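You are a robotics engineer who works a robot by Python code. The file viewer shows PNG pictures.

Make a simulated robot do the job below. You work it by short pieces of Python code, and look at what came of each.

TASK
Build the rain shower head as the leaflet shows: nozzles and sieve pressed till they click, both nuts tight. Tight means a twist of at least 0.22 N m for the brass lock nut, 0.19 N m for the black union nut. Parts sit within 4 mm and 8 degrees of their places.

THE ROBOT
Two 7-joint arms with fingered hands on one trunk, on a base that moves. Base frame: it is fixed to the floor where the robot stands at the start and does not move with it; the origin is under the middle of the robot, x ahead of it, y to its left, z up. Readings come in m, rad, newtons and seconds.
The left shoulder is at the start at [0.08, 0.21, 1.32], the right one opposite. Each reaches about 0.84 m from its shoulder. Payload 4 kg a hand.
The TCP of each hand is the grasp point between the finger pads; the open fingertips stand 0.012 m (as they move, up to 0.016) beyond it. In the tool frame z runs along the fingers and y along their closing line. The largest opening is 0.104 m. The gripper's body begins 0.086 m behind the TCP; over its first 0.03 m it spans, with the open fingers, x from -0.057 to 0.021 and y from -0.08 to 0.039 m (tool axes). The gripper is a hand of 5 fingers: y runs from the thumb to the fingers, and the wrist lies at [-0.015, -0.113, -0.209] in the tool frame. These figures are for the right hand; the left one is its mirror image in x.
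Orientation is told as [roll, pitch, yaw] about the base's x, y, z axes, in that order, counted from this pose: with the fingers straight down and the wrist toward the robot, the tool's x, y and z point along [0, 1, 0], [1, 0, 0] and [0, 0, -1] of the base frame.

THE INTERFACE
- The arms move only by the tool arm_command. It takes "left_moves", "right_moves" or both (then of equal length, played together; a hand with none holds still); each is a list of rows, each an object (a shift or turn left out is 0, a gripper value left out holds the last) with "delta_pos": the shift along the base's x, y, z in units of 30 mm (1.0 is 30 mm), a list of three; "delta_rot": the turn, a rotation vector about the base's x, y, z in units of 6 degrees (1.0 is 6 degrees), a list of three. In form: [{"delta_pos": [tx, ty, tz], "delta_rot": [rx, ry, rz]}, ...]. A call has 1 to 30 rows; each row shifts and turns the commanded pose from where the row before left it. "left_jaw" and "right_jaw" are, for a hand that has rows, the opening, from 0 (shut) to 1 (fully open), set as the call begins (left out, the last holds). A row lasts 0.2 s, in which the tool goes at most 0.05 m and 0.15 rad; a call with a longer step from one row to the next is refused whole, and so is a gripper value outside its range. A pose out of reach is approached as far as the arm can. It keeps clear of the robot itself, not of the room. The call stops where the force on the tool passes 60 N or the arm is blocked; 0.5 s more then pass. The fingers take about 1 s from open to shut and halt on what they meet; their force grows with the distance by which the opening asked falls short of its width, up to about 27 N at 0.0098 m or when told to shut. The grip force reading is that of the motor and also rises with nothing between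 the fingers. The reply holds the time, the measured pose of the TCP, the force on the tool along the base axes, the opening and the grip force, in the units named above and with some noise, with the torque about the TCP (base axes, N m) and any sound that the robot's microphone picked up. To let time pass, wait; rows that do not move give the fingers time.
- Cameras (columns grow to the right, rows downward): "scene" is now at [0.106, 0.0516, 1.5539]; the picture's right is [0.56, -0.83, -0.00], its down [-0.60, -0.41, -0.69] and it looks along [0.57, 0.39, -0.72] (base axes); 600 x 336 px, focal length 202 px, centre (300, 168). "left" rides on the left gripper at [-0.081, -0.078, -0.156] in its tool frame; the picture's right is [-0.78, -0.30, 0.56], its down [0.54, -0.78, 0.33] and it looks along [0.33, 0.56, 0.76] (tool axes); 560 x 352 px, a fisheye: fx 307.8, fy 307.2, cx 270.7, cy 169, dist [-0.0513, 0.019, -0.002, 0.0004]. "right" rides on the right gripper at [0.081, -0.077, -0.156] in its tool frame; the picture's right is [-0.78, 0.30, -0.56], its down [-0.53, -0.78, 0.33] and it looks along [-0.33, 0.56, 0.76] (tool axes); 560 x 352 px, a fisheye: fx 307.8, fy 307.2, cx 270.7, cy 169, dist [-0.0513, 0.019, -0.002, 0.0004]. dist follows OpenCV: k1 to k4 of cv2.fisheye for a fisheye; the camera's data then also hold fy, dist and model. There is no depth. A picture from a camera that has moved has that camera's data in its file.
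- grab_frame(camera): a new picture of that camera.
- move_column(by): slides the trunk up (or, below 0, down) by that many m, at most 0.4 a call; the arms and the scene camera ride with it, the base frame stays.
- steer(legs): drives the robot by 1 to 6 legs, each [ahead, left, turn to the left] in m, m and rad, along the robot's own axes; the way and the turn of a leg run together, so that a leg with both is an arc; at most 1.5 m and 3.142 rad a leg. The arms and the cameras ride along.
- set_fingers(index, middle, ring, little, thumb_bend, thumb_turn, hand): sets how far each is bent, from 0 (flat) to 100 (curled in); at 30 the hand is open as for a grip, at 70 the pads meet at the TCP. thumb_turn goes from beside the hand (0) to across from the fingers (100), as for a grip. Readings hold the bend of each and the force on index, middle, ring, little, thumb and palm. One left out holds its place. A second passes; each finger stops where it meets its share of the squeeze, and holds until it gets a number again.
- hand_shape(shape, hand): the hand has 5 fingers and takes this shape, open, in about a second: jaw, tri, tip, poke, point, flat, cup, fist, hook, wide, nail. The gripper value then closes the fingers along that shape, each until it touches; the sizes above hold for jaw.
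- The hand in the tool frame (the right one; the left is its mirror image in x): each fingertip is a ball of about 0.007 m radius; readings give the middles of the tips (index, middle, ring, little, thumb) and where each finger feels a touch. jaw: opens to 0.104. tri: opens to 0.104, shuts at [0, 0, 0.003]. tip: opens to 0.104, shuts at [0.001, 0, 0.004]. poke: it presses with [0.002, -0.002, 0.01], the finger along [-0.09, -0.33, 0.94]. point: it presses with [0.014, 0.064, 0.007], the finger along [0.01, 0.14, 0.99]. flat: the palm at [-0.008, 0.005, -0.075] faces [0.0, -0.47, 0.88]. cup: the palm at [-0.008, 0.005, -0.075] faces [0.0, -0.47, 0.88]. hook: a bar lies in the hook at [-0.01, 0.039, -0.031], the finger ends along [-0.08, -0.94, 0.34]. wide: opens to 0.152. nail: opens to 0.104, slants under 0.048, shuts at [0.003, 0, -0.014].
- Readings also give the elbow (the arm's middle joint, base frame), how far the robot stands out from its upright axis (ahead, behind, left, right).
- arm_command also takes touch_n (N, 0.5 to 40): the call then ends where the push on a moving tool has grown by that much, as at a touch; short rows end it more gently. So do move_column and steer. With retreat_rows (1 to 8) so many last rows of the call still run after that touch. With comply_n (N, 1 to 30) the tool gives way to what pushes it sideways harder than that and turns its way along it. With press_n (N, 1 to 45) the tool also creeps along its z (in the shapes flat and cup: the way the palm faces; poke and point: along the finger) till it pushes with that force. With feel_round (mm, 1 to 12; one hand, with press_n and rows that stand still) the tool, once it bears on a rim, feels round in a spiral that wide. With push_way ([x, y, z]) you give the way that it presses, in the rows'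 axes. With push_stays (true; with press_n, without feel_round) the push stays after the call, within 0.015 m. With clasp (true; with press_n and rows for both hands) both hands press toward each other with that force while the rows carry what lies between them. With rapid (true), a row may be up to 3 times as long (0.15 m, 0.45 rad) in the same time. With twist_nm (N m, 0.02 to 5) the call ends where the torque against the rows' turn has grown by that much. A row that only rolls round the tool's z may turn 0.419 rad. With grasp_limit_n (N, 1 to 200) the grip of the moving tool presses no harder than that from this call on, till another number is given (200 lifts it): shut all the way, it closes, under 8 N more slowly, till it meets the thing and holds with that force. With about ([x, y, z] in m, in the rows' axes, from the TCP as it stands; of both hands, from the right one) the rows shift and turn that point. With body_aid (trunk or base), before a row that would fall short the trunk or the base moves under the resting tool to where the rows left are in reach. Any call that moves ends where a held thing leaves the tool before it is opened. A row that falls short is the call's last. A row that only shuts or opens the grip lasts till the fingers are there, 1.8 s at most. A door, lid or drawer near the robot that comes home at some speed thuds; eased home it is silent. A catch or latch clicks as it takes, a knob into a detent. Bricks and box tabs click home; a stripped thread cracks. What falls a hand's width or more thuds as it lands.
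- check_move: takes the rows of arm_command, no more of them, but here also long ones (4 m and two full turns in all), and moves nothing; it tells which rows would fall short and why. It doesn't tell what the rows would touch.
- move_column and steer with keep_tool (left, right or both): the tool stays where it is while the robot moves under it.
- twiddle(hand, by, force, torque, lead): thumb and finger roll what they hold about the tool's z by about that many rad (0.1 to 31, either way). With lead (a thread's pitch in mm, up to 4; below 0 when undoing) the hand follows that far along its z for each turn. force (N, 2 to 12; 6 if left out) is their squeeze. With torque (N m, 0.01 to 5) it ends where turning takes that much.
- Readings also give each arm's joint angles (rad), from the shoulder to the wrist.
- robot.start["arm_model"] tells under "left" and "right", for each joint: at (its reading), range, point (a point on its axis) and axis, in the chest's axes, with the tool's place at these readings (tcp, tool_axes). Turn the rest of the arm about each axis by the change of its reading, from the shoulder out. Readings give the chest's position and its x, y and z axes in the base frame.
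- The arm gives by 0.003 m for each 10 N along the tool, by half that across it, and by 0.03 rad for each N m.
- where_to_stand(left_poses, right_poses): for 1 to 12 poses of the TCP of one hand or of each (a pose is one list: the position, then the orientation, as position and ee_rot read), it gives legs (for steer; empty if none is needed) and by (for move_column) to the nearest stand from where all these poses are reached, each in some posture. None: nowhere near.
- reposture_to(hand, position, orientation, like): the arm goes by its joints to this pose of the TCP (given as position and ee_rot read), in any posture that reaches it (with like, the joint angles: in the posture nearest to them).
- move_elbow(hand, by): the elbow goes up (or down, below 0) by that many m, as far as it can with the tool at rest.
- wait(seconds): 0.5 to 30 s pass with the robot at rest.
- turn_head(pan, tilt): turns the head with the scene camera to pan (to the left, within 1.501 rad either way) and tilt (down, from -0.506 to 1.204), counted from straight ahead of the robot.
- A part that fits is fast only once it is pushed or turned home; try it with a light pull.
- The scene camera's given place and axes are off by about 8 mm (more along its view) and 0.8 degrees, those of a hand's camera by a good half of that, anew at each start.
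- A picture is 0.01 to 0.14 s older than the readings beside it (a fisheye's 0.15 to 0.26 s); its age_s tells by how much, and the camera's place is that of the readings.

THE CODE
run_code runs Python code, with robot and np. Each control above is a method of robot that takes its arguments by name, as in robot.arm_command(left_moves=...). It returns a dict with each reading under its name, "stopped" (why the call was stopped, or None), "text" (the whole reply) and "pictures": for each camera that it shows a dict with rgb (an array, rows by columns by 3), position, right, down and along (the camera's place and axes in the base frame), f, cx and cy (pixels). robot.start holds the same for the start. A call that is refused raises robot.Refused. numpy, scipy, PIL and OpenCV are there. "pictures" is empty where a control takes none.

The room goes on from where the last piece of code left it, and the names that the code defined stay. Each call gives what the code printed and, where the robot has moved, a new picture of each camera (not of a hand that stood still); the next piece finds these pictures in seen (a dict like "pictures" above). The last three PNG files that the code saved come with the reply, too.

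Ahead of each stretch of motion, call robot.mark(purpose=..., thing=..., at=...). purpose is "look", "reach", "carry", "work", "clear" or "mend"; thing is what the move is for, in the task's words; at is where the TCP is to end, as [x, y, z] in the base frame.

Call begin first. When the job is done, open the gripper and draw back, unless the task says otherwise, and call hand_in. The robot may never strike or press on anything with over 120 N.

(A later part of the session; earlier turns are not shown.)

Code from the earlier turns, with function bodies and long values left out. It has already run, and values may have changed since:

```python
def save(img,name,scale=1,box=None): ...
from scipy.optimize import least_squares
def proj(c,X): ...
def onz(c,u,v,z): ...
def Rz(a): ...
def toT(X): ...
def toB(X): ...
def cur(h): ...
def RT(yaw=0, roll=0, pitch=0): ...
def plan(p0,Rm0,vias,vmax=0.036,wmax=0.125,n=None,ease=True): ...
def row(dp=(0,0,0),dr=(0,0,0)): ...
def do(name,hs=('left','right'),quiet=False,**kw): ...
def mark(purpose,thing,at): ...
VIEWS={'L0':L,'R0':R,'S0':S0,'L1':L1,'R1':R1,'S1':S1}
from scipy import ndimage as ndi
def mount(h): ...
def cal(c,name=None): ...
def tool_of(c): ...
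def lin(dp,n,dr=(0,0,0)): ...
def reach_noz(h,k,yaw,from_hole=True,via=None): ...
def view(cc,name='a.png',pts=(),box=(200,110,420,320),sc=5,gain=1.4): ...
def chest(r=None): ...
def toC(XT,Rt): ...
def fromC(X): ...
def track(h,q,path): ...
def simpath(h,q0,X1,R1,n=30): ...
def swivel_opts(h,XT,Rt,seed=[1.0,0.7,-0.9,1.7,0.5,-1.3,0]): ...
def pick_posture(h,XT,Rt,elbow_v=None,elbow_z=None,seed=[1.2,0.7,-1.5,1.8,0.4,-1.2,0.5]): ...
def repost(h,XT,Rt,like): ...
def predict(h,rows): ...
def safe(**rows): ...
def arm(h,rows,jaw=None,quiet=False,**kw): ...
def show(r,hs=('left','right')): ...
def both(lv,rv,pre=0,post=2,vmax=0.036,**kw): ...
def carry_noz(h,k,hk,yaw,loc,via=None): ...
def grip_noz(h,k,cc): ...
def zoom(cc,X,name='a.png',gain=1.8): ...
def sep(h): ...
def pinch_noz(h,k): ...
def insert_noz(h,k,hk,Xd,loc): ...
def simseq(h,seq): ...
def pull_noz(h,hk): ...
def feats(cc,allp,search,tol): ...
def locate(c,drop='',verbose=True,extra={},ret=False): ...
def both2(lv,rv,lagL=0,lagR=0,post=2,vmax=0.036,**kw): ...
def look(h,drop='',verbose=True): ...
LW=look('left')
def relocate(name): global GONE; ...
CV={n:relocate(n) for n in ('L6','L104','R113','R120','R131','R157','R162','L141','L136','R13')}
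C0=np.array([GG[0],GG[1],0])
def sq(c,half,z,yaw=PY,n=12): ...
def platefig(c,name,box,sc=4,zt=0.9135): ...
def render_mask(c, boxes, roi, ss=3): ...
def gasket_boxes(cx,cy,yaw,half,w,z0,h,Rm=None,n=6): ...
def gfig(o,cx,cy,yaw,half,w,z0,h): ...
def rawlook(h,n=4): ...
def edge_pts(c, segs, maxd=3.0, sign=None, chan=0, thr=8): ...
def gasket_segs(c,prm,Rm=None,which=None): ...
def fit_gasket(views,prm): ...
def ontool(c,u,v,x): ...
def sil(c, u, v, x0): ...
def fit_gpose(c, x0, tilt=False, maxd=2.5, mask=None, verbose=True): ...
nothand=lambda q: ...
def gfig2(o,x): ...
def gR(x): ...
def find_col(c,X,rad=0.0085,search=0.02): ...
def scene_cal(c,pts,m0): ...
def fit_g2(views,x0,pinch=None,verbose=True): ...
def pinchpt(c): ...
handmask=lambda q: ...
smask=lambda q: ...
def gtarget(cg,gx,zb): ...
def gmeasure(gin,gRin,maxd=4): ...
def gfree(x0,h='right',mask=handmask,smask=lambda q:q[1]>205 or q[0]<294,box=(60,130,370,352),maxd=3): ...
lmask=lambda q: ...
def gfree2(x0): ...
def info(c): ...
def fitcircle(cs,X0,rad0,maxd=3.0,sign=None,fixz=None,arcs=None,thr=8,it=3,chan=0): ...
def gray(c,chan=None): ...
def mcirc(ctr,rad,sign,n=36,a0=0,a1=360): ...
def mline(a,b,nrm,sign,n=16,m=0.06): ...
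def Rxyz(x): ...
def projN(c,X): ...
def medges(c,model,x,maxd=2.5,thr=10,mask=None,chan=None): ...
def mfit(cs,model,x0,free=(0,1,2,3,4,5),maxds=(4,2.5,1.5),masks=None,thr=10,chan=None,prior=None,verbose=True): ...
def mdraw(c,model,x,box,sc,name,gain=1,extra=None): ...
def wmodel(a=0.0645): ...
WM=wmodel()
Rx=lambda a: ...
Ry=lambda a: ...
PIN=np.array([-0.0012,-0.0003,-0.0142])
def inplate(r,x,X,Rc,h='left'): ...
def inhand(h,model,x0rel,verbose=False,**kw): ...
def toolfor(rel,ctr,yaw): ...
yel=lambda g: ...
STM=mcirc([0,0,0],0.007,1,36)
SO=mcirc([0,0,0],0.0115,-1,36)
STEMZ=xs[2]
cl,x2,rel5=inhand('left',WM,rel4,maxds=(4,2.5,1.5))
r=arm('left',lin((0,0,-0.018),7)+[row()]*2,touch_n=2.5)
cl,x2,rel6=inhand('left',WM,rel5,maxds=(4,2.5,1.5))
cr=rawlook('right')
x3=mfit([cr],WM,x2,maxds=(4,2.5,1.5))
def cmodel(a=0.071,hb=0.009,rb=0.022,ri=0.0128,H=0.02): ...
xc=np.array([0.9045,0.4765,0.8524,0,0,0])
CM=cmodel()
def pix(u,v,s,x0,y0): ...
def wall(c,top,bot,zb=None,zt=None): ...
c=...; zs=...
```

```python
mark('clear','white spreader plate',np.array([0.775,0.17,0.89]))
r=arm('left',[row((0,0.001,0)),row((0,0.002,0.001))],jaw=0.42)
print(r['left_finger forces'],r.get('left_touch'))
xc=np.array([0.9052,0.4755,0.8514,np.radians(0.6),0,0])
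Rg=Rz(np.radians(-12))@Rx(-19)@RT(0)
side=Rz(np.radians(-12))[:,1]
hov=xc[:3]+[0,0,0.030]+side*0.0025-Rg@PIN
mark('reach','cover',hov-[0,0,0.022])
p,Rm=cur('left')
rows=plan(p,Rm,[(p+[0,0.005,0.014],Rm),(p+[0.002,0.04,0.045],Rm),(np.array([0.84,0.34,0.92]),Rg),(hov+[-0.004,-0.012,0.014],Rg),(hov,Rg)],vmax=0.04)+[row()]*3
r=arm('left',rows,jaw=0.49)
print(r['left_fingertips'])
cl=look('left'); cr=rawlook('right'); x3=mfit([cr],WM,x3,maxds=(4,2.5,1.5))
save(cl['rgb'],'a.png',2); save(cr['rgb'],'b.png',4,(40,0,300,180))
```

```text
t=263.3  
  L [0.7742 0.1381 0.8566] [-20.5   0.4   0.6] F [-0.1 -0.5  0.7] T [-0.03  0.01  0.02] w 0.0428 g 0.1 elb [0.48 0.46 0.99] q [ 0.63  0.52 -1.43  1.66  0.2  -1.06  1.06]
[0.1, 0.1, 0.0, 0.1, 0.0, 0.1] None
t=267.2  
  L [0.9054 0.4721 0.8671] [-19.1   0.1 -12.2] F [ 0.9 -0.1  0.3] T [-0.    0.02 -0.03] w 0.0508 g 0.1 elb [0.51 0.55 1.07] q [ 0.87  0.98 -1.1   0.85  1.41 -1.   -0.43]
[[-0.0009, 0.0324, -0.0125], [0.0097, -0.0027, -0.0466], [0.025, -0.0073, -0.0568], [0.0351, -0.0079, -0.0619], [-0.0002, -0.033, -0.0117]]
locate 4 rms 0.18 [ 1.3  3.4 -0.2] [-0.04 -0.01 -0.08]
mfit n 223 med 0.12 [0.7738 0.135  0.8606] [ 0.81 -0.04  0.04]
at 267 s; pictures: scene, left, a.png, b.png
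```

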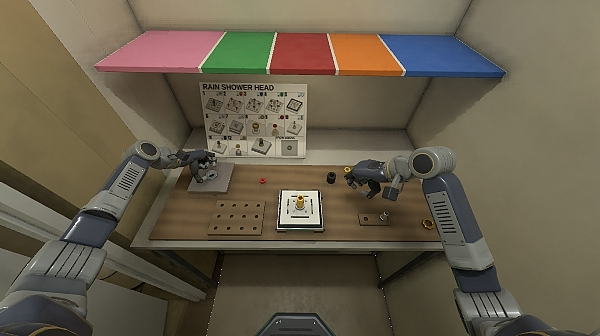

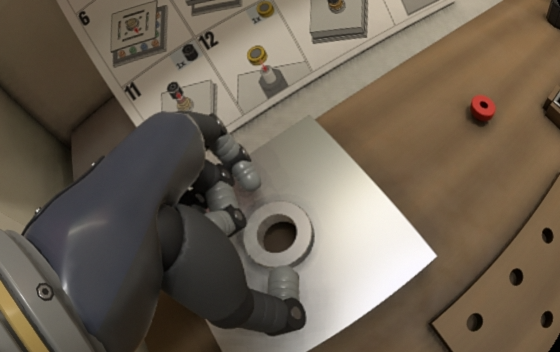

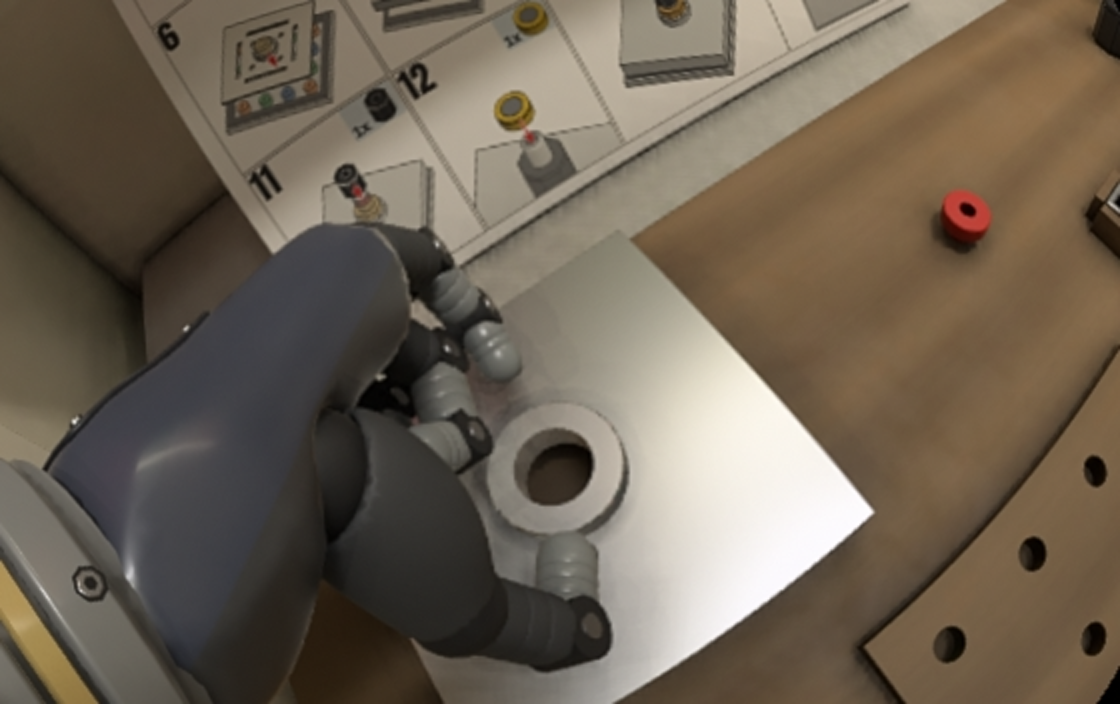

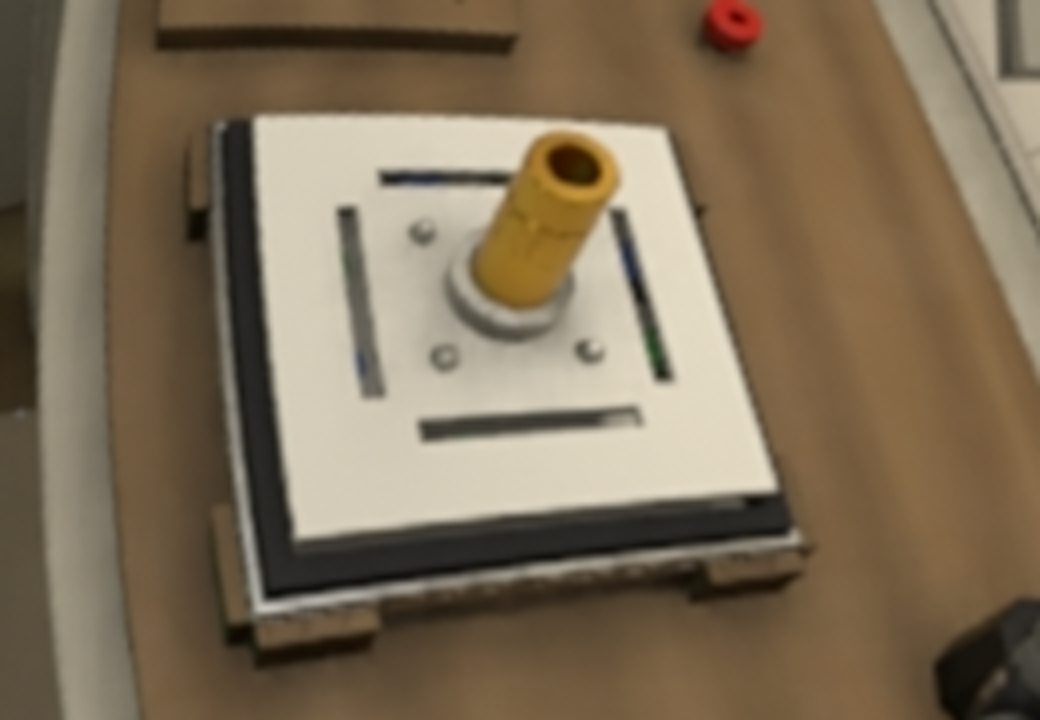

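```python
CV['Lc']=cl; CV['Rw']=cr
cl=rawlook('left')
def cmodel(a=0.071,hb=0.010,rb=0.022,ri=0.013):
    m=[]
    for k in range(4):
        Q=Rz(k*np.pi/2)
        m+=mline(Q@[a,-a,0],Q@[a,a,0],Q@[1,0,0],0,24)
    m+=mcirc([0,0,hb],rb,0,36)+mcirc([0,0,hb],ri,1,36)
    return m
CM=cmodel()
xc1=mfit([cl],CM,xc,free=(0,1,3),maxds=(6,4,2.5,1.5),thr=6)
print(fitcircle([cl],xc1[:3]+[0,0,0.01],0.013,sign=1,maxd=2,fixz=0.8614))
print(fitcircle([cl],xc1[:3]+[0,0,0.01],0.022,maxd=2,fixz=0.8614,thr=5))
xc2=mfit([cl],CM,xc1,maxds=(2.5,1.5),thr=6)
mdraw(cl,CM,xc1,(190,100,450,352),4,'a.png')
mdraw(cl,CM+mcirc([0,0,0],0.022,0),xc1,(230,185,330,285),10,'b.png')
```

```text
mfit n 128 med 0.28 [0.9042 0.472  0.8514] [0.49 0.   0.  ]
(array([0.9045, 0.472 , 0.8614, 0.0127]), 72, np.float64(0.09992788793094928))
(array([0.9044, 0.4721, 0.8614, 0.0214]), 71, np.float64(0.2081313853988186))
mfit n 125 med 0.25 [0.9042 0.4719 0.8517] [0.48 0.45 0.11]
at 267 s; pictures: a.png, b.png
```

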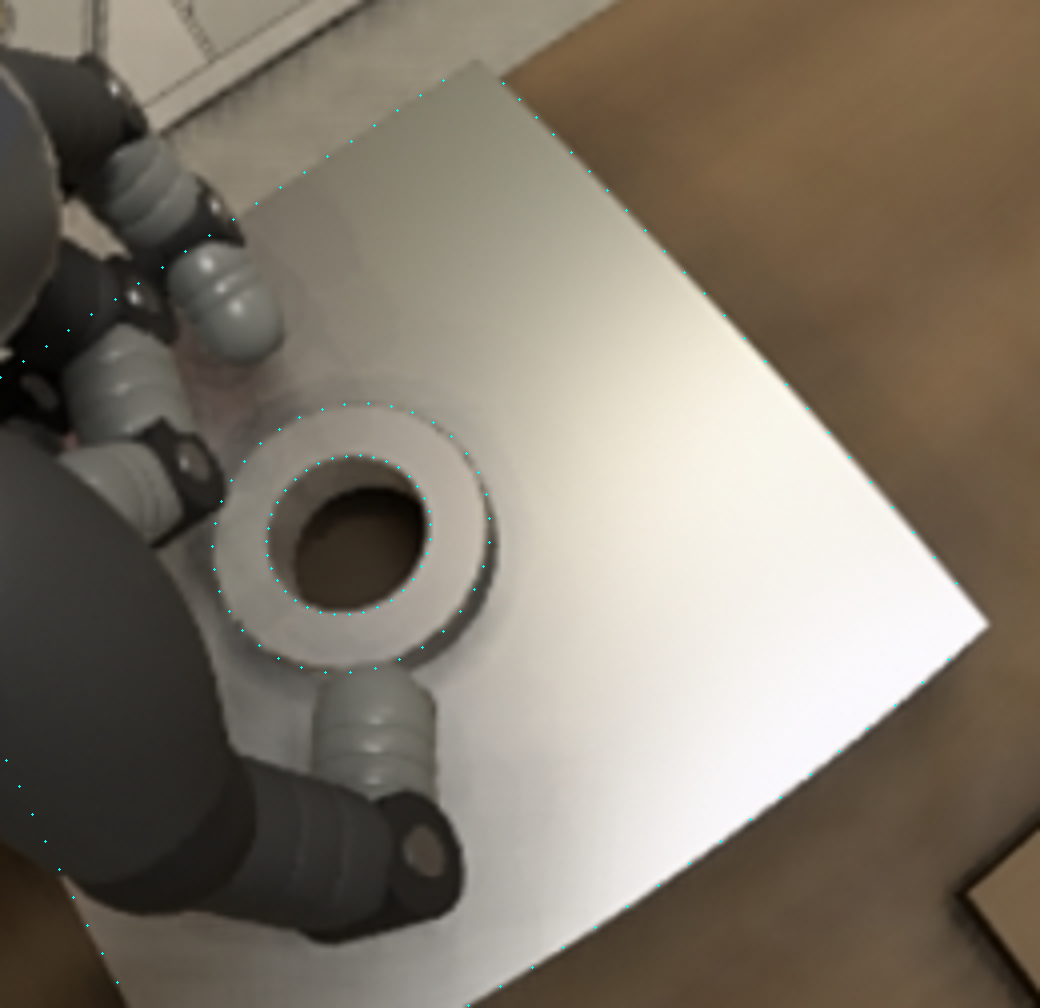

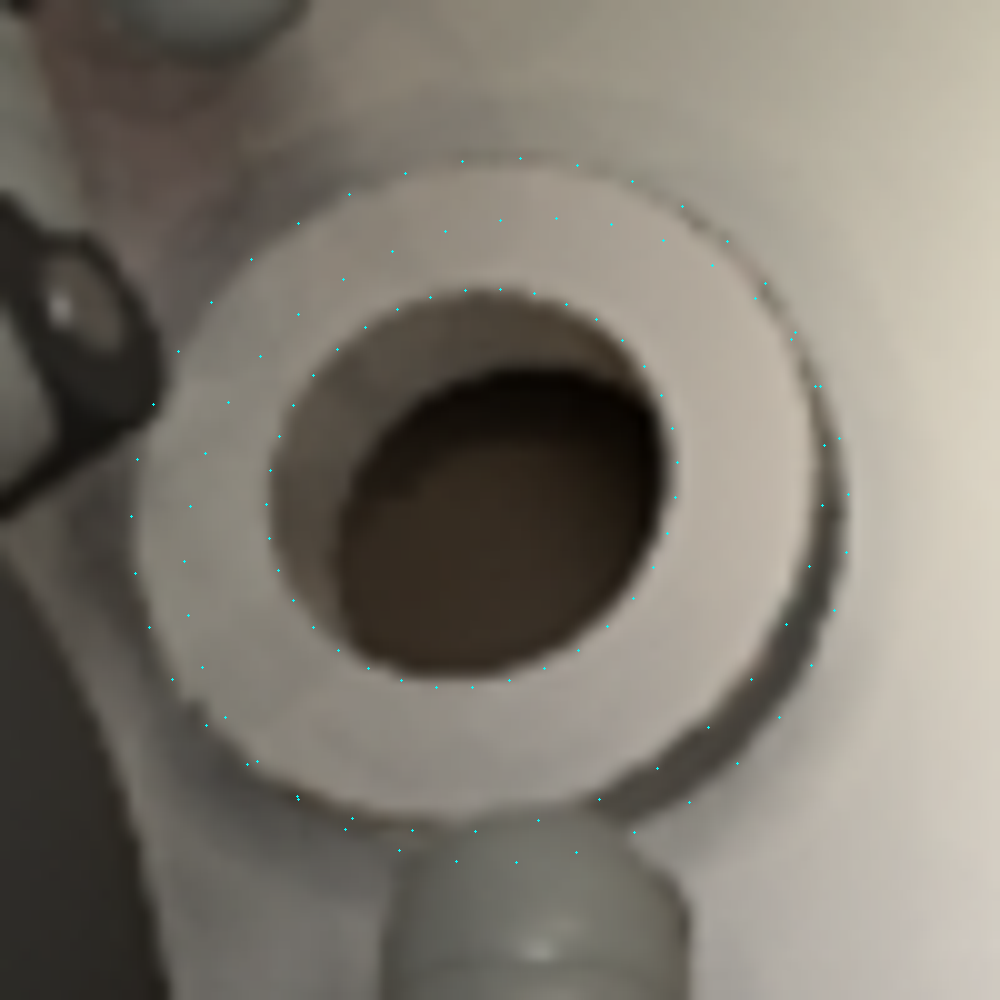

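```python
CM=cmodel(0.0707,0.010,0.0214,0.0127)
xc1[:2]=[0.9043,0.472]
PINc=np.array([-0.0008,-0.0003,-0.0135])
tg=xc1[:3]+[0,0,0.0125]+side*0.0018-Rg@PINc
p,Rm=cur('left')
r=arm('left',plan(p,Rm,[(tg,Rg)],vmax=0.008)+[row()]*3)
cl=rawlook('left'); X,Rc=tool_of(cl)
xc1=mfit([cl],CM,xc1,free=(0,1,2,3),maxds=(6,4,2.5,1.5),thr=6)
print('pinch in cover',Rz(np.radians(-12)).T@(X+Rc@PINc-xc1[:3]), r['left_finger forces']); inplate(r,xc1,X,Rc)
save(cl['rgb'],'a.png',5,(170,120,370,340))
```

```text
t=268.7  
  L [0.9052 0.4721 0.8517] [-19.1   0.1 -12.2] F [ 0.8 -0.8  0.5] T [ 0.03 -0.   -0.01] w 0.0508 g 0.1 elb [0.51 0.55 1.07] q [ 0.86  0.96 -1.1   0.82  1.41 -0.97 -0.47]
mfit n 121 med 0.17 [0.9055 0.4745 0.8532] [0.48 0.   0.  ]
pinch in cover [-0.0001  0.0013  0.0115] [0.1, 0.1, 0.0, 0.0, 0.0, 0.0]
 tips [array([32. , -6.3, 10.6]), array([ 2.5, 22.1, 39.4]), array([-31.7,   8.5,   9.7])]  touch []
at 269 s; pictures: scene, left, a.png
```

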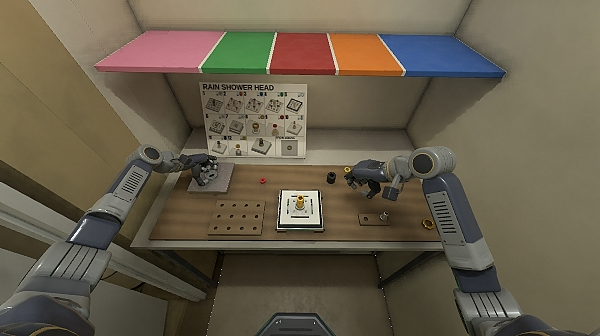

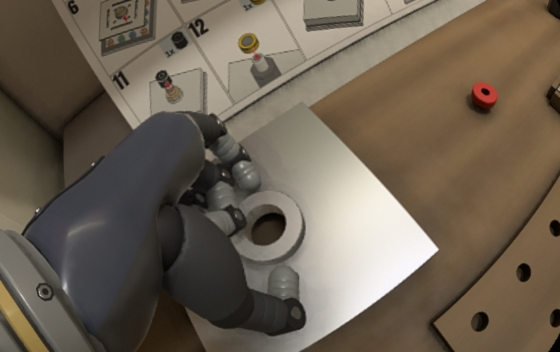

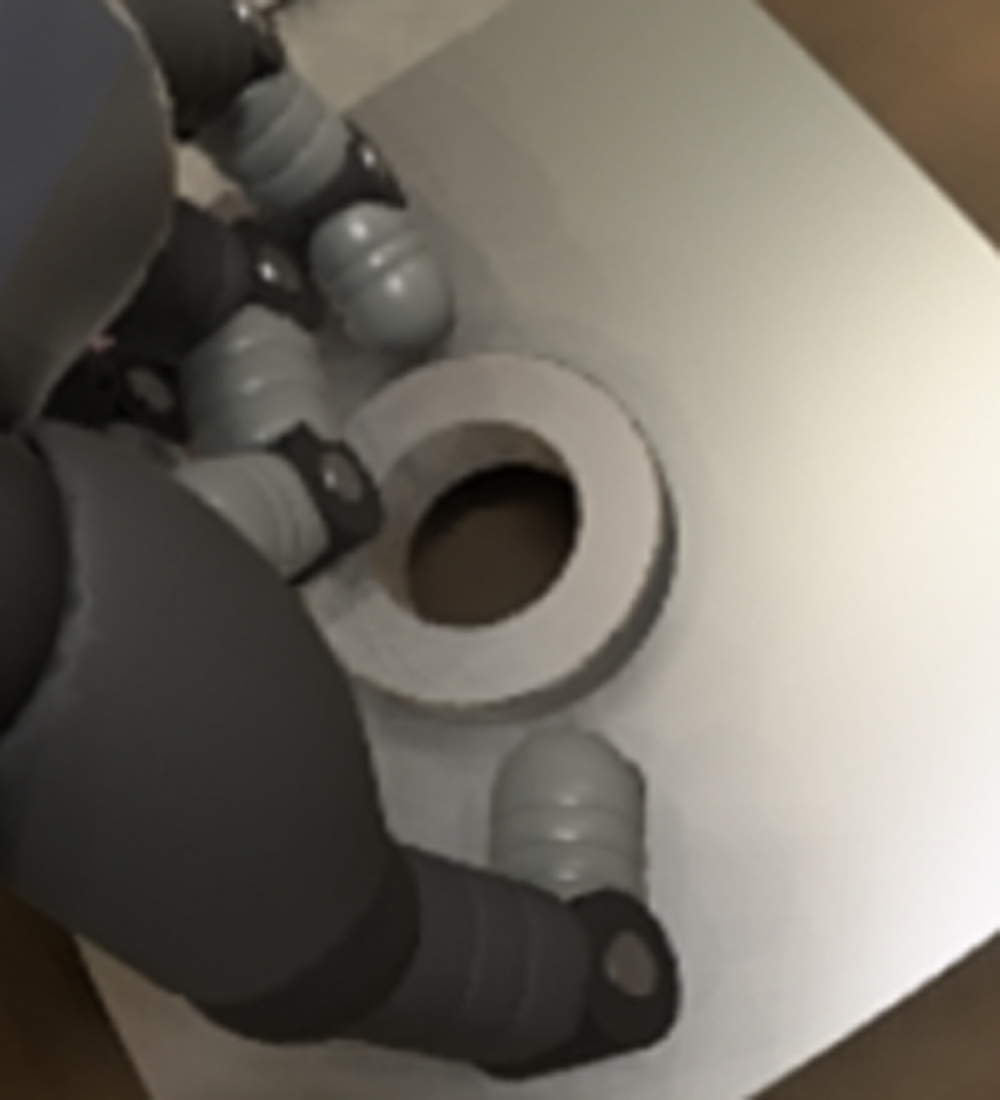

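```python
DOWN=[0.,0.,-1.]
r=arm('left',[row(side*0.0006),row(),row(),row()],jaw=0.455,press_n=3,push_way=DOWN)
print(r['left_finger forces'],r['left_grip_width'])
r=arm('left',[row()]*9,jaw=0.0,press_n=3.5,push_way=DOWN,grasp_limit_n=8)
print(r['left_finger forces'],r['left_bend'])
cl=rawlook('left'); X,Rc=tool_of(cl)
xc1=mfit([cl],CM,xc1,maxds=(6,4,2.5,1.5),thr=6); inplate(r,xc1,X,Rc)
rel0=(Rc.T@(xc1[:3]-X),Rc.T@Rxyz(xc1))
save(cl['rgb'],'a.png',5,(170,120,370,340))
```

```text
t=270.0  
  L [0.9038 0.4719 0.8474] [-19.    0.  -11.7] F [ 1.2 -0.7  0.5] T [ 0.02  0.01 -0.02] w 0.0392 g 1.2 elb [0.51 0.54 1.07] q [ 0.86  0.95 -1.1   0.81  1.4  -0.96 -0.47]
[3.2, 0.1, 0.0, 0.0, 2.1, 0.1] 0.0392
t=272.4  
  L [0.904  0.4722 0.8472] [-19.    0.1 -11.6] F [-0.4  0.7  3.8] T [ 0.03  0.09 -0.01] w 0.0384 g 8.2 elb [0.51 0.54 1.07] q [ 0.85  0.95 -1.1   0.8   1.4  -0.96 -0.47]
[7.1, 0.1, 0.1, 0.1, 9.1, 0.0] [66.0, 100.0, 100.0, 100.0, 45.0, 100.0]
mfit n 120 med 0.11 [0.9038 0.4742 0.8534] [0.59 0.06 0.2 ]
 tips [array([26.5, -5.3,  7.8]), array([ 4.5, 25. , 45.3]), array([-23.9,   5.3,   8.3])]  touch [array([22.6, -3.5,  5.8]), None, None, None, array([-22.3,   7.2,   4.8])]
at 272 s; pictures: scene, left, a.png
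```

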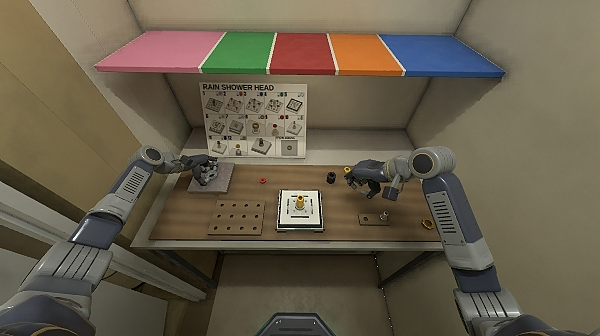

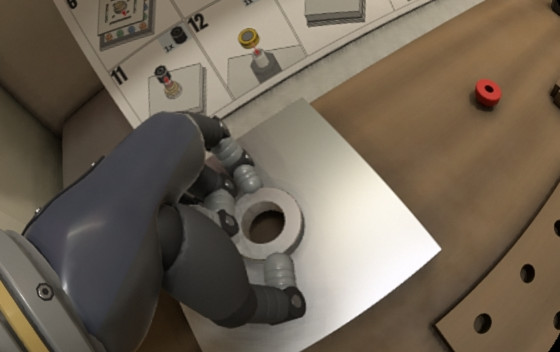

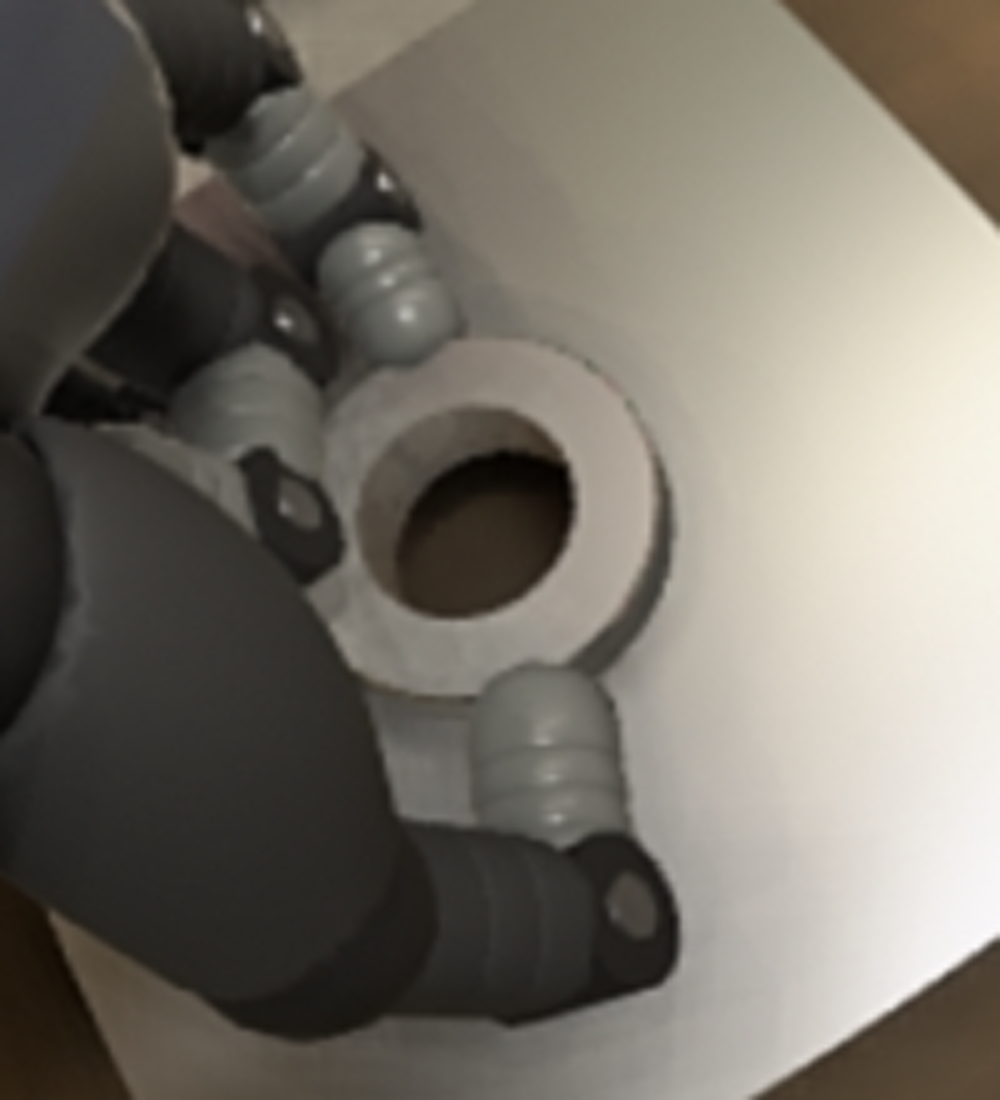

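```python
ax=Rc[:,1]; w=ax*np.radians(-4)
piv=Rc@np.array([-0.001,0.0,-0.0135])
r=arm('left',[row(-np.cross(w,piv),w),row(),row()],press_n=3.5,push_way=DOWN)
cl,xc1,rel1=inhand('left',CM,rel0,maxds=(10,6,4,2.5,1.5),thr=6)
mark('carry','cover',np.array([C0[0],C0[1],0.867]))
r=arm('left',[row((0,0,0.004)),row((0,0,0.005)),row((0,0,0.005))]+[row()]*3)
print(r['left_mean force'])
cl,xc1,rel2=inhand('left',CM,rel1,maxds=(10,6,4,2.5,1.5),thr=6); X,Rc=tool_of(cl); print(r['left_finger forces']); inplate(r,xc1,X,Rc)
r=do('wait',hs=['left'],seconds=0.8)
cl,xc1,rel3=inhand('left',CM,rel2,thr=6); X,Rc=tool_of(cl); print(r['left_finger forces'],r['left_mean force']); inplate(r,xc1,X,Rc)
mdraw(cl,CM,xc1,(190,90,450,352),4,'a.png')
```

```text
t=273.2  
  L [0.9038 0.4714 0.8476] [-22.9   0.1 -11.7] F [1.1 0.7 4. ] T [ 0.03  0.1  -0.05] w 0.0382 g 8.6 elb [0.51 0.54 1.07] q [ 0.83  0.96 -1.05  0.74  1.47 -1.   -0.52]
mfit n 120 med 0.15 [0.9037 0.474  0.8536] [ 0.5  -0.06  0.06]
  shift mm [ 0.05  0.28 -0.11] turn [ 3.63 -0.95  0.03]
t=274.5  
  L [0.9049 0.4719 0.8593] [-22.9   0.  -11.7] F [-0.4 -0.  -2.9] T [0.02 0.   0.  ] w 0.0379 g 8.2 elb [0.51 0.55 1.07] q [ 0.85  0.96 -1.05  0.78  1.46 -1.02 -0.48]
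[-0.01, 0.04, -2.98]
mfit n 124 med 0.13 [0.9047 0.4747 0.8642] [ 0.14 -1.71  0.03]
  shift mm [-0.04  0.23 -1.1 ] turn [-1.62  0.09 -0.36]
[6.4, 0.0, 0.0, 0.0, 6.4, 0.0]
 tips [array([26.2, -4.9,  9.1]), array([ 5. , 26.1, 45.5]), array([-24.2,   6.9,   9.1])]  touch [array([23.2, -3.8,  8. ]), None, None, None, array([-20. ,   5.6,   8.9])]
t=275.3  
  L [0.9048 0.4718 0.8592] [-22.9   0.  -11.7] F [-0.2 -0.2 -2.8] T [0.04 0.02 0.01] w 0.0379 g 7.9 elb [0.51 0.55 1.07] q [ 0.85  0.96 -1.05  0.78  1.46 -1.02 -0.48]
mfit n 125 med 0.14 [0.9047 0.4746 0.8641] [ 0.16 -1.78  0.02]
  shift mm [ 0.   -0.01 -0.01] turn [-0.07 -0.01  0.02]
[6.3, 0.1, 0.1, 0.0, 6.4, 0.0] [0.09, 0.01, -3.04]
 tips [array([26.2, -4.9,  9.1]), array([ 5. , 26.1, 45.6]), array([-24.2,   6.9,   9.2])]  touch [array([22.8, -2.5,  8.8]), None, None, None, array([-19.9,   5.4,   9.5])]
at 275 s; pictures: scene, left, a.png
```

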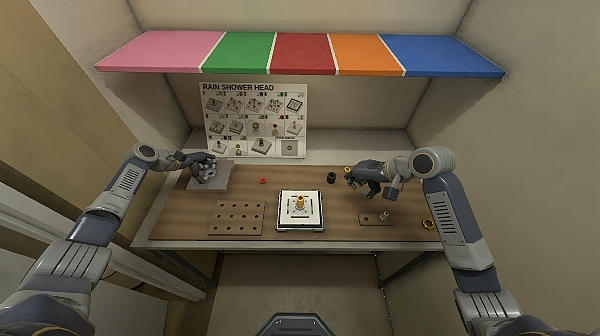

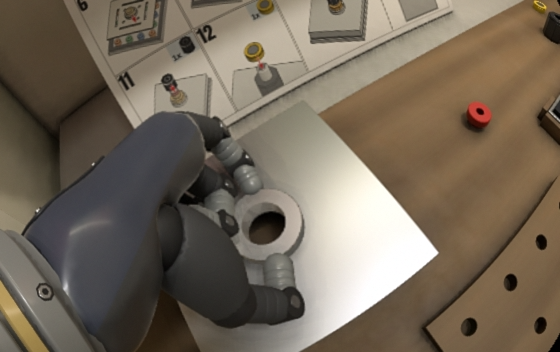

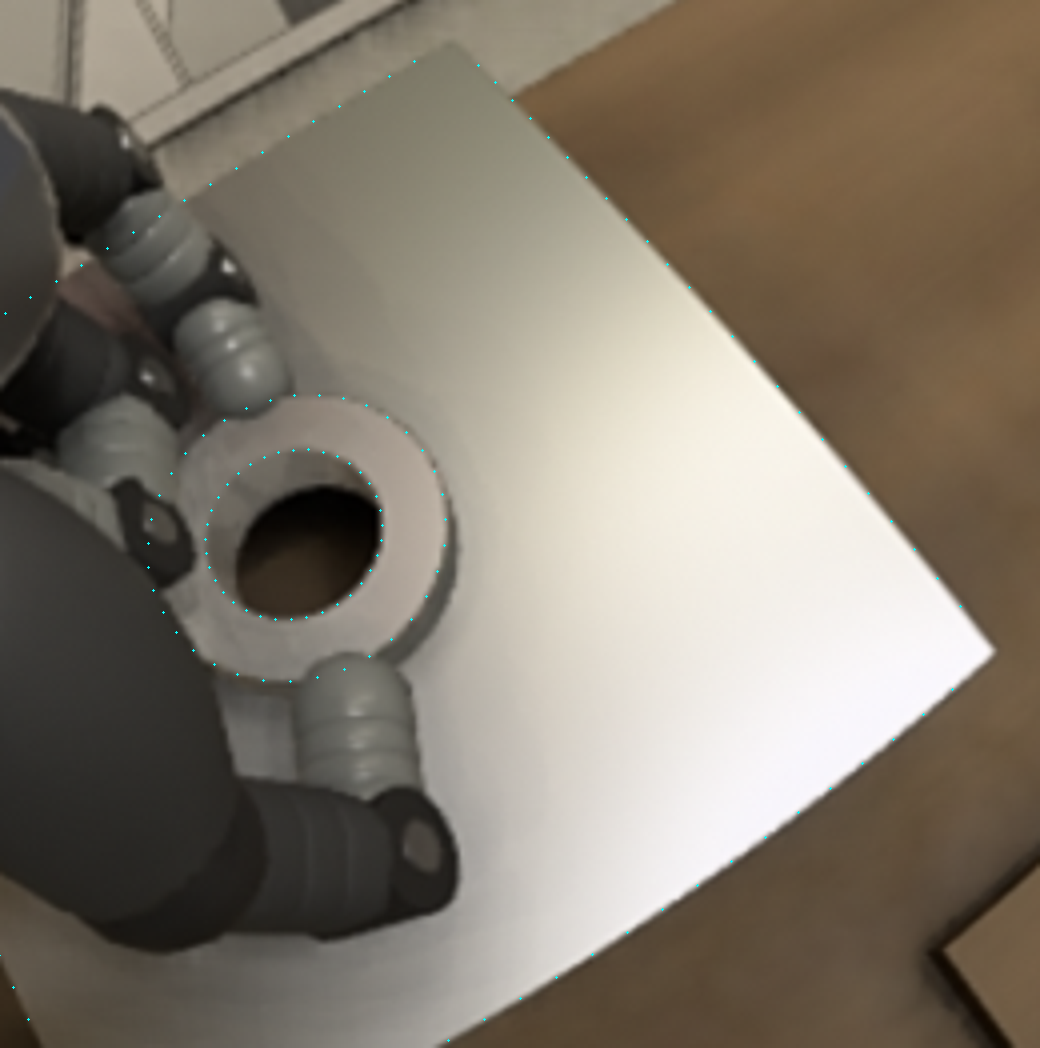

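```python
p,Rm=cur('left')
V=[toolfor(rel3,[0.885,0.43,0.893],0.3),toolfor(rel3,[0.815,0.27,0.938],0.6),toolfor(rel3,[0.777,0.16,0.940],0.8),toolfor(rel3,[C0[0]-0.0012,C0[1],0.9245],0.8)]
rows=plan(p,Rm,V,vmax=0.022); print(len(rows))
r=arm('left',rows+[row()]*3)
cl,xc1,rel4=inhand('left',CM,rel3,thr=6); X,Rc=tool_of(cl); print(r['left_finger forces'],r['left_mean force']); inplate(r,xc1,X,Rc)
cr=rawlook('right')
save(cl['rgb'],'a.png',5,(170,120,370,340)); save(cr['rgb'],'b.png',4,(40,0,300,180))
```

```text
19
t=280.6  
  L [0.7713 0.1302 0.9207] [-21.1   0.2 -10.9] F [ 0.6  0.1 -3. ] T [-0.04  0.02  0.  ] w 0.0379 g 8.3 elb [0.51 0.47 1.02] q [ 0.59  0.71 -1.36  1.74  0.5  -1.13  0.88]
mfit n 120 med 0.14 [0.7711 0.1331 0.9254] [ 0.99 -0.41  0.39]
  shift mm [ 0.05  0.11 -0.25] turn [-0.35  0.55  0.09]
[6.5, 0.0, 0.0, 0.1, 6.4, 0.0] [-0.39, -0.15, -3.14]
 tips [array([26.3, -4.6,  8.9]), array([ 4.6, 25.7, 46. ]), array([-26.2,   6.9,   9.6])]  touch [array([22.2, -3.2,  7.6]), None, None, None, array([-19.9,   5. ,   7.8])]
at 281 s; pictures: scene, left, a.png, b.png
```

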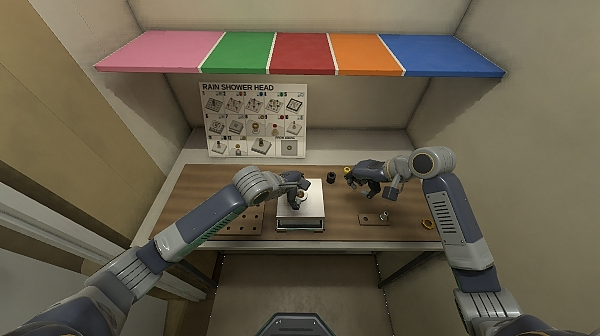

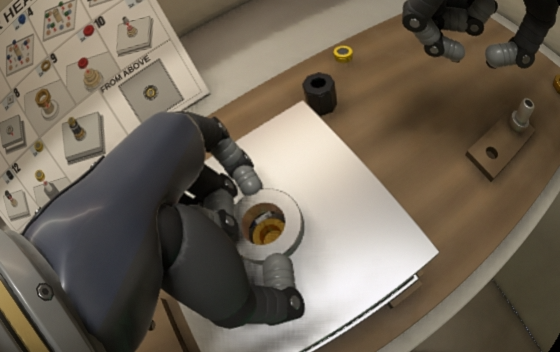

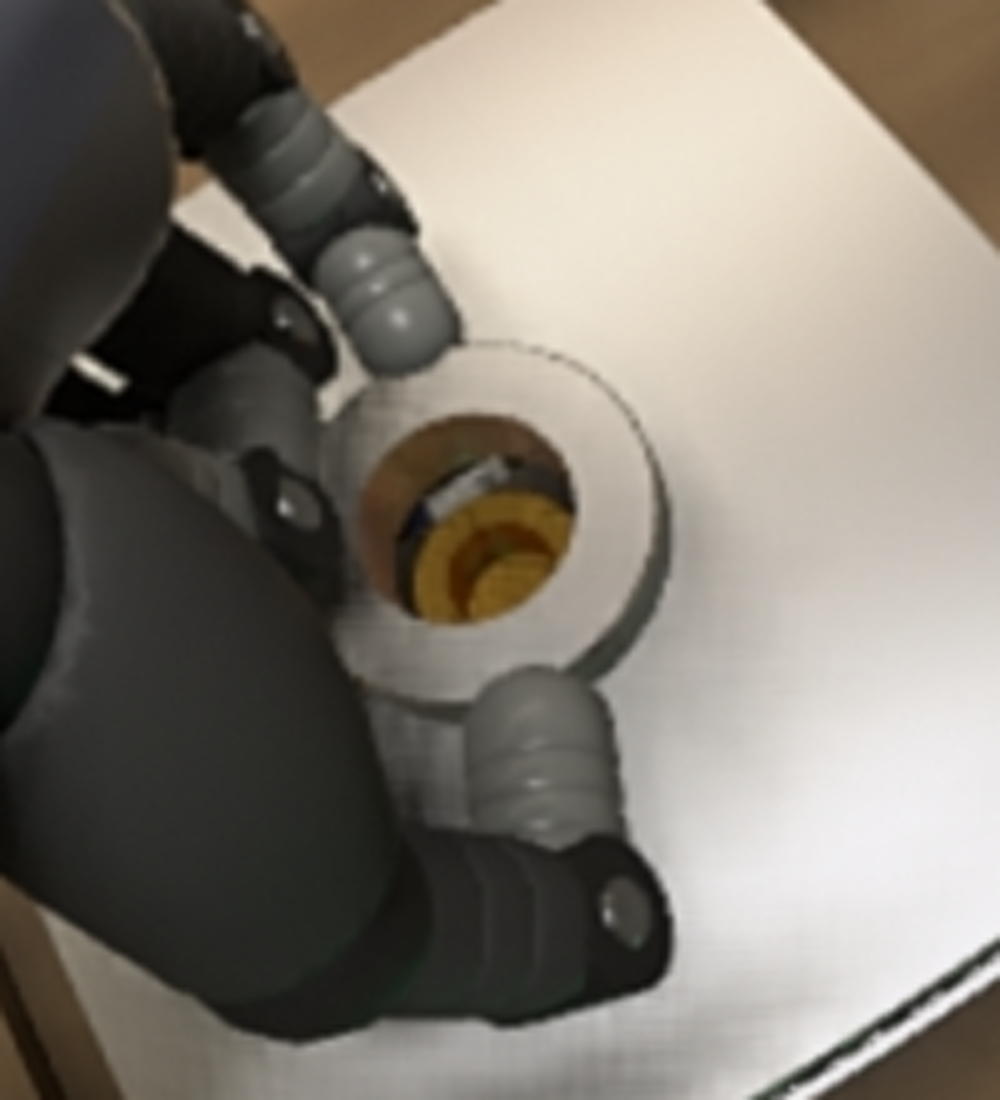

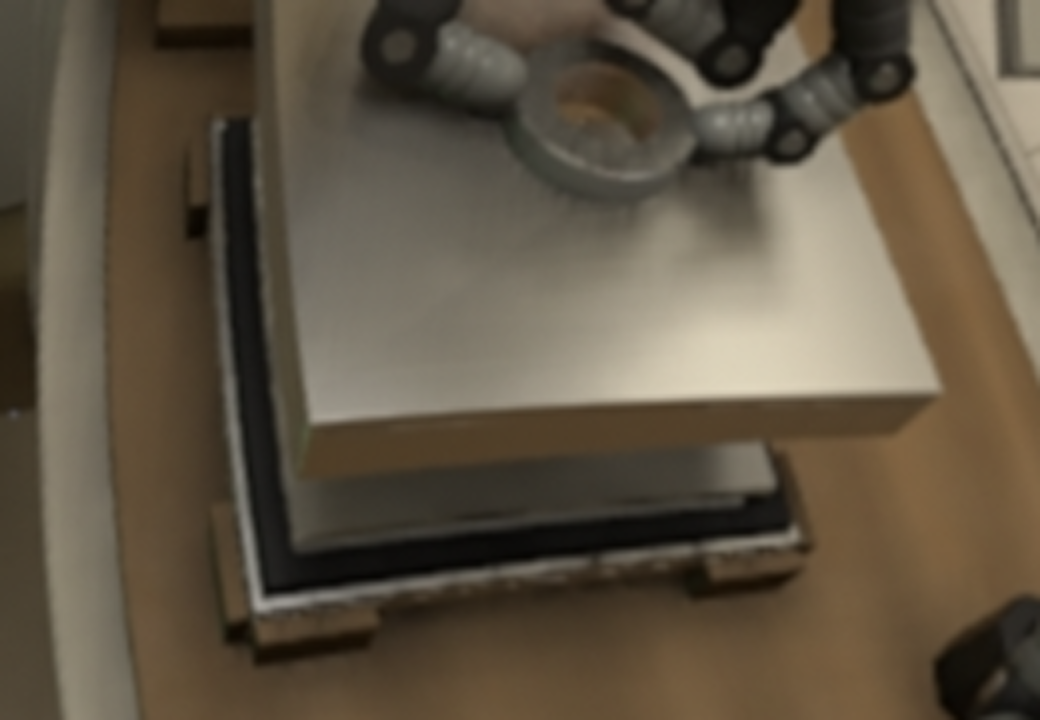

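```python
CV['Lover2']=cl
ST2=mcirc([0,0,0],0.007,1,24,-70,100); ST3=mcirc([0,0,0],0.0113,-1,24,-55,90)
xa=mfit([cl],ST3,[0.7723,0.134,STEMZ,0,0,0],free=(0,1),maxds=(5,2),chan=yel)
xb=mfit([cl],ST2,xa,free=(0,1),maxds=(2.5,1.5))
mdraw(cl,STM+SO,xb,(235,190,305,255),14,'a.png',extra=[(CM,xc1,(255,0,0))])
print('cover',xc1[:3],'stem',xa[:3],xb[:3])
x3=mfit([cr],CM,xc1+[0.001,0.001,0,0,0,0],maxds=(4,2.5,1.5),thr=6)
```

```text
mfit n 24 med 0.10 [0.7722 0.134  0.9131] [0. 0. 0.]
mfit n 24 med 0.13 [0.7723 0.1339 0.9131] [0. 0. 0.]
cover [0.7711 0.1331 0.9254] stem [0.7722 0.134  0.9131] [0.7723 0.1339 0.9131]
mfit n 95 med 0.13 [0.7728 0.1339 0.9249] [ 0.95 -0.46  0.14]
at 281 s; pictures: a.png
```

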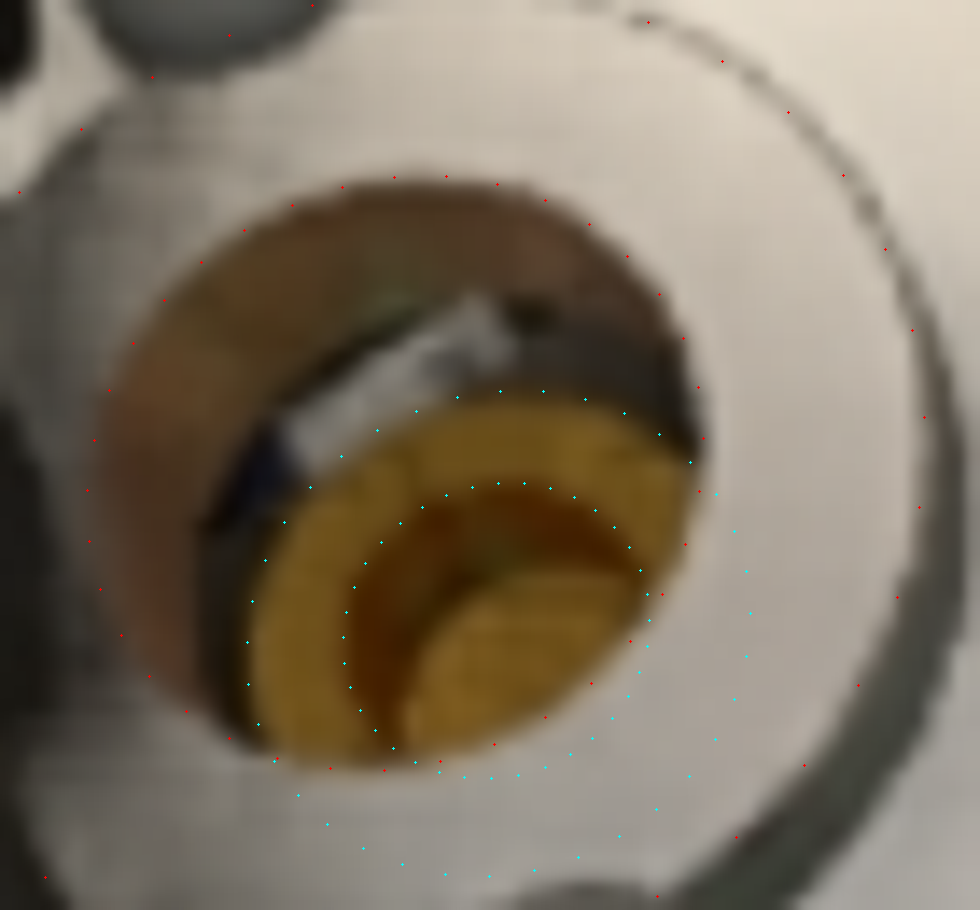

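```python
X,Rc=tool_of(cl); w=np.radians([0.4,-0.3,-0.2])
dp=np.cross(w,X-xc1[:3])+np.array([0.0010,0.0007,-0.002])
r=arm('left',[row(dp,w),row((0,0,-0.002)),row((0,0,-0.001))]+lin((0,0,-0.016),6)+[row()]*2,touch_n=2.2)
cl,xc1,rel5=inhand('left',CM,rel4,thr=6); print(r['left_finger forces'],r.get('left_mean force'))
xb=mfit([cl],mcirc([0,0,0],0.007,1,36),[0.7723,0.134,STEMZ,0,0,0],free=(0,1),maxds=(4,1.5))
mdraw(cl,STM+SO,xb,(235,190,305,255),14,'a.png',extra=[(CM,xc1,(255,0,0))])
```

```text
t=282.9  
  L [0.7742 0.1321 0.8995] [-20.6   0.3 -11.6] F [ 0.1  0.2 -2.5] T [-0.01  0.04  0.02] w 0.0381 g 8.3 elb [0.51 0.48 1.01] q [ 0.62  0.67 -1.39  1.7   0.49 -1.08  0.84]
mfit n 120 med 0.11 [0.774  0.1344 0.9042] [ 0.43 -2.38  1.02]
  shift mm [-0.11 -0.47 -0.01] turn [-2.5   0.62  0.14]
[6.6, 0.0, 0.0, 0.1, 6.5, 0.0] [0.5, -0.25, -3.25]
mfit n 32 med 0.20 [0.7744 0.1336 0.9131] [0. 0. 0.]
at 283 s; pictures: scene, left, a.png
```

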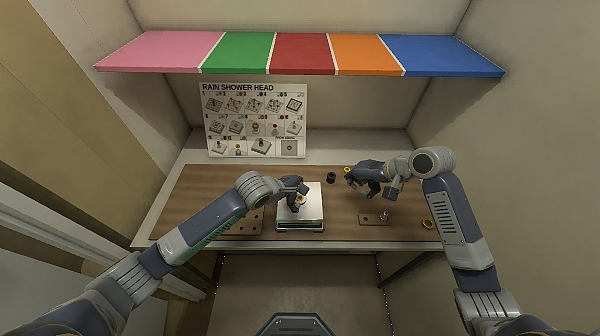

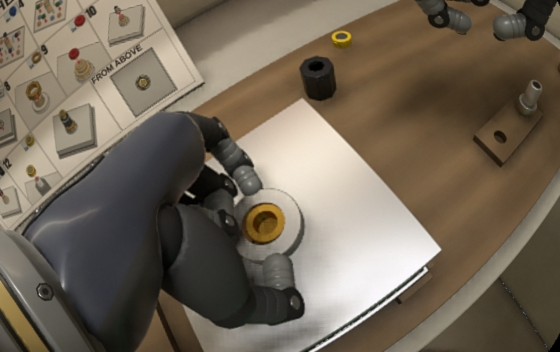

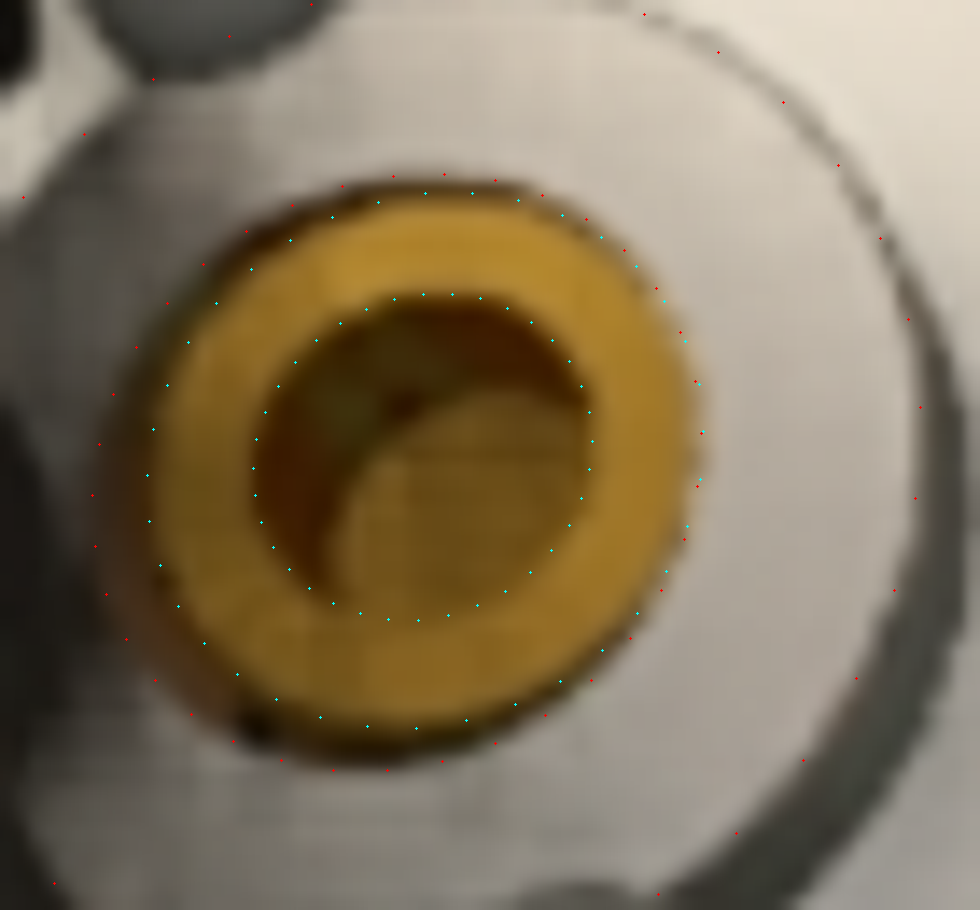

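```python
X,Rc=tool_of(cl); w=np.radians([0.0,-0.7,0.35])
dp=np.cross(w,X-xc1[:3])+np.array([0.0,-0.0005,-0.003])
r=arm('left',[row(dp,w)]+lin((0,0,-0.030),9)+[row()]*2,touch_n=3.0)
cl,xc1,rel6=inhand('left',CM,rel5,thr=6,maxds=(8,4,2.5,1.5)); print(r['left_finger forces'],r.get('left_mean force'),r.get('left_touch'))
cr=rawlook('right'); x3=mfit([cr],CM,xc1+[0.001,0.001,0,0,0,0],maxds=(4,2.5,1.5),thr=6)
save(cl['rgb'],'a.png',4,(170,80,470,352)); save(cr['rgb'],'b.png',4,(40,0,300,180))
```

```text
t=285.6 STOP: stopped in row 11 (left hand): the force on the tool changed by as much as was asked; the commanded pose now lies on the row's line, as far along as the tool got 
  L [0.7724 0.1315 0.8711] [-20.6  -0.8 -11.1] F [ 0.7 -0.6 -2.8] T [-0.01  0.02  0.01] w 0.0381 g 7.9 elb [0.49 0.47 1.01] q [ 0.65  0.61 -1.44  1.65  0.42 -0.99  0.83]
mfit n 106 med 0.10 [0.7721 0.1344 0.8761] [1.21 0.02 0.05]
  shift mm [0.08 0.54 0.26] turn [2.58 0.1  0.26]
[6.5, 0.3, 0.0, 0.1, 6.3, 0.1] None [[-0.0006, 0.0223, -0.0143], [0.003, 0.0041, -0.0341], None, None, [0.001, -0.0213, -0.013]]
mfit n 123 med 0.15 [0.7734 0.136  0.8759] [1.36 0.51 0.12]
at 286 s; pictures: scene, left, a.png, b.png
```

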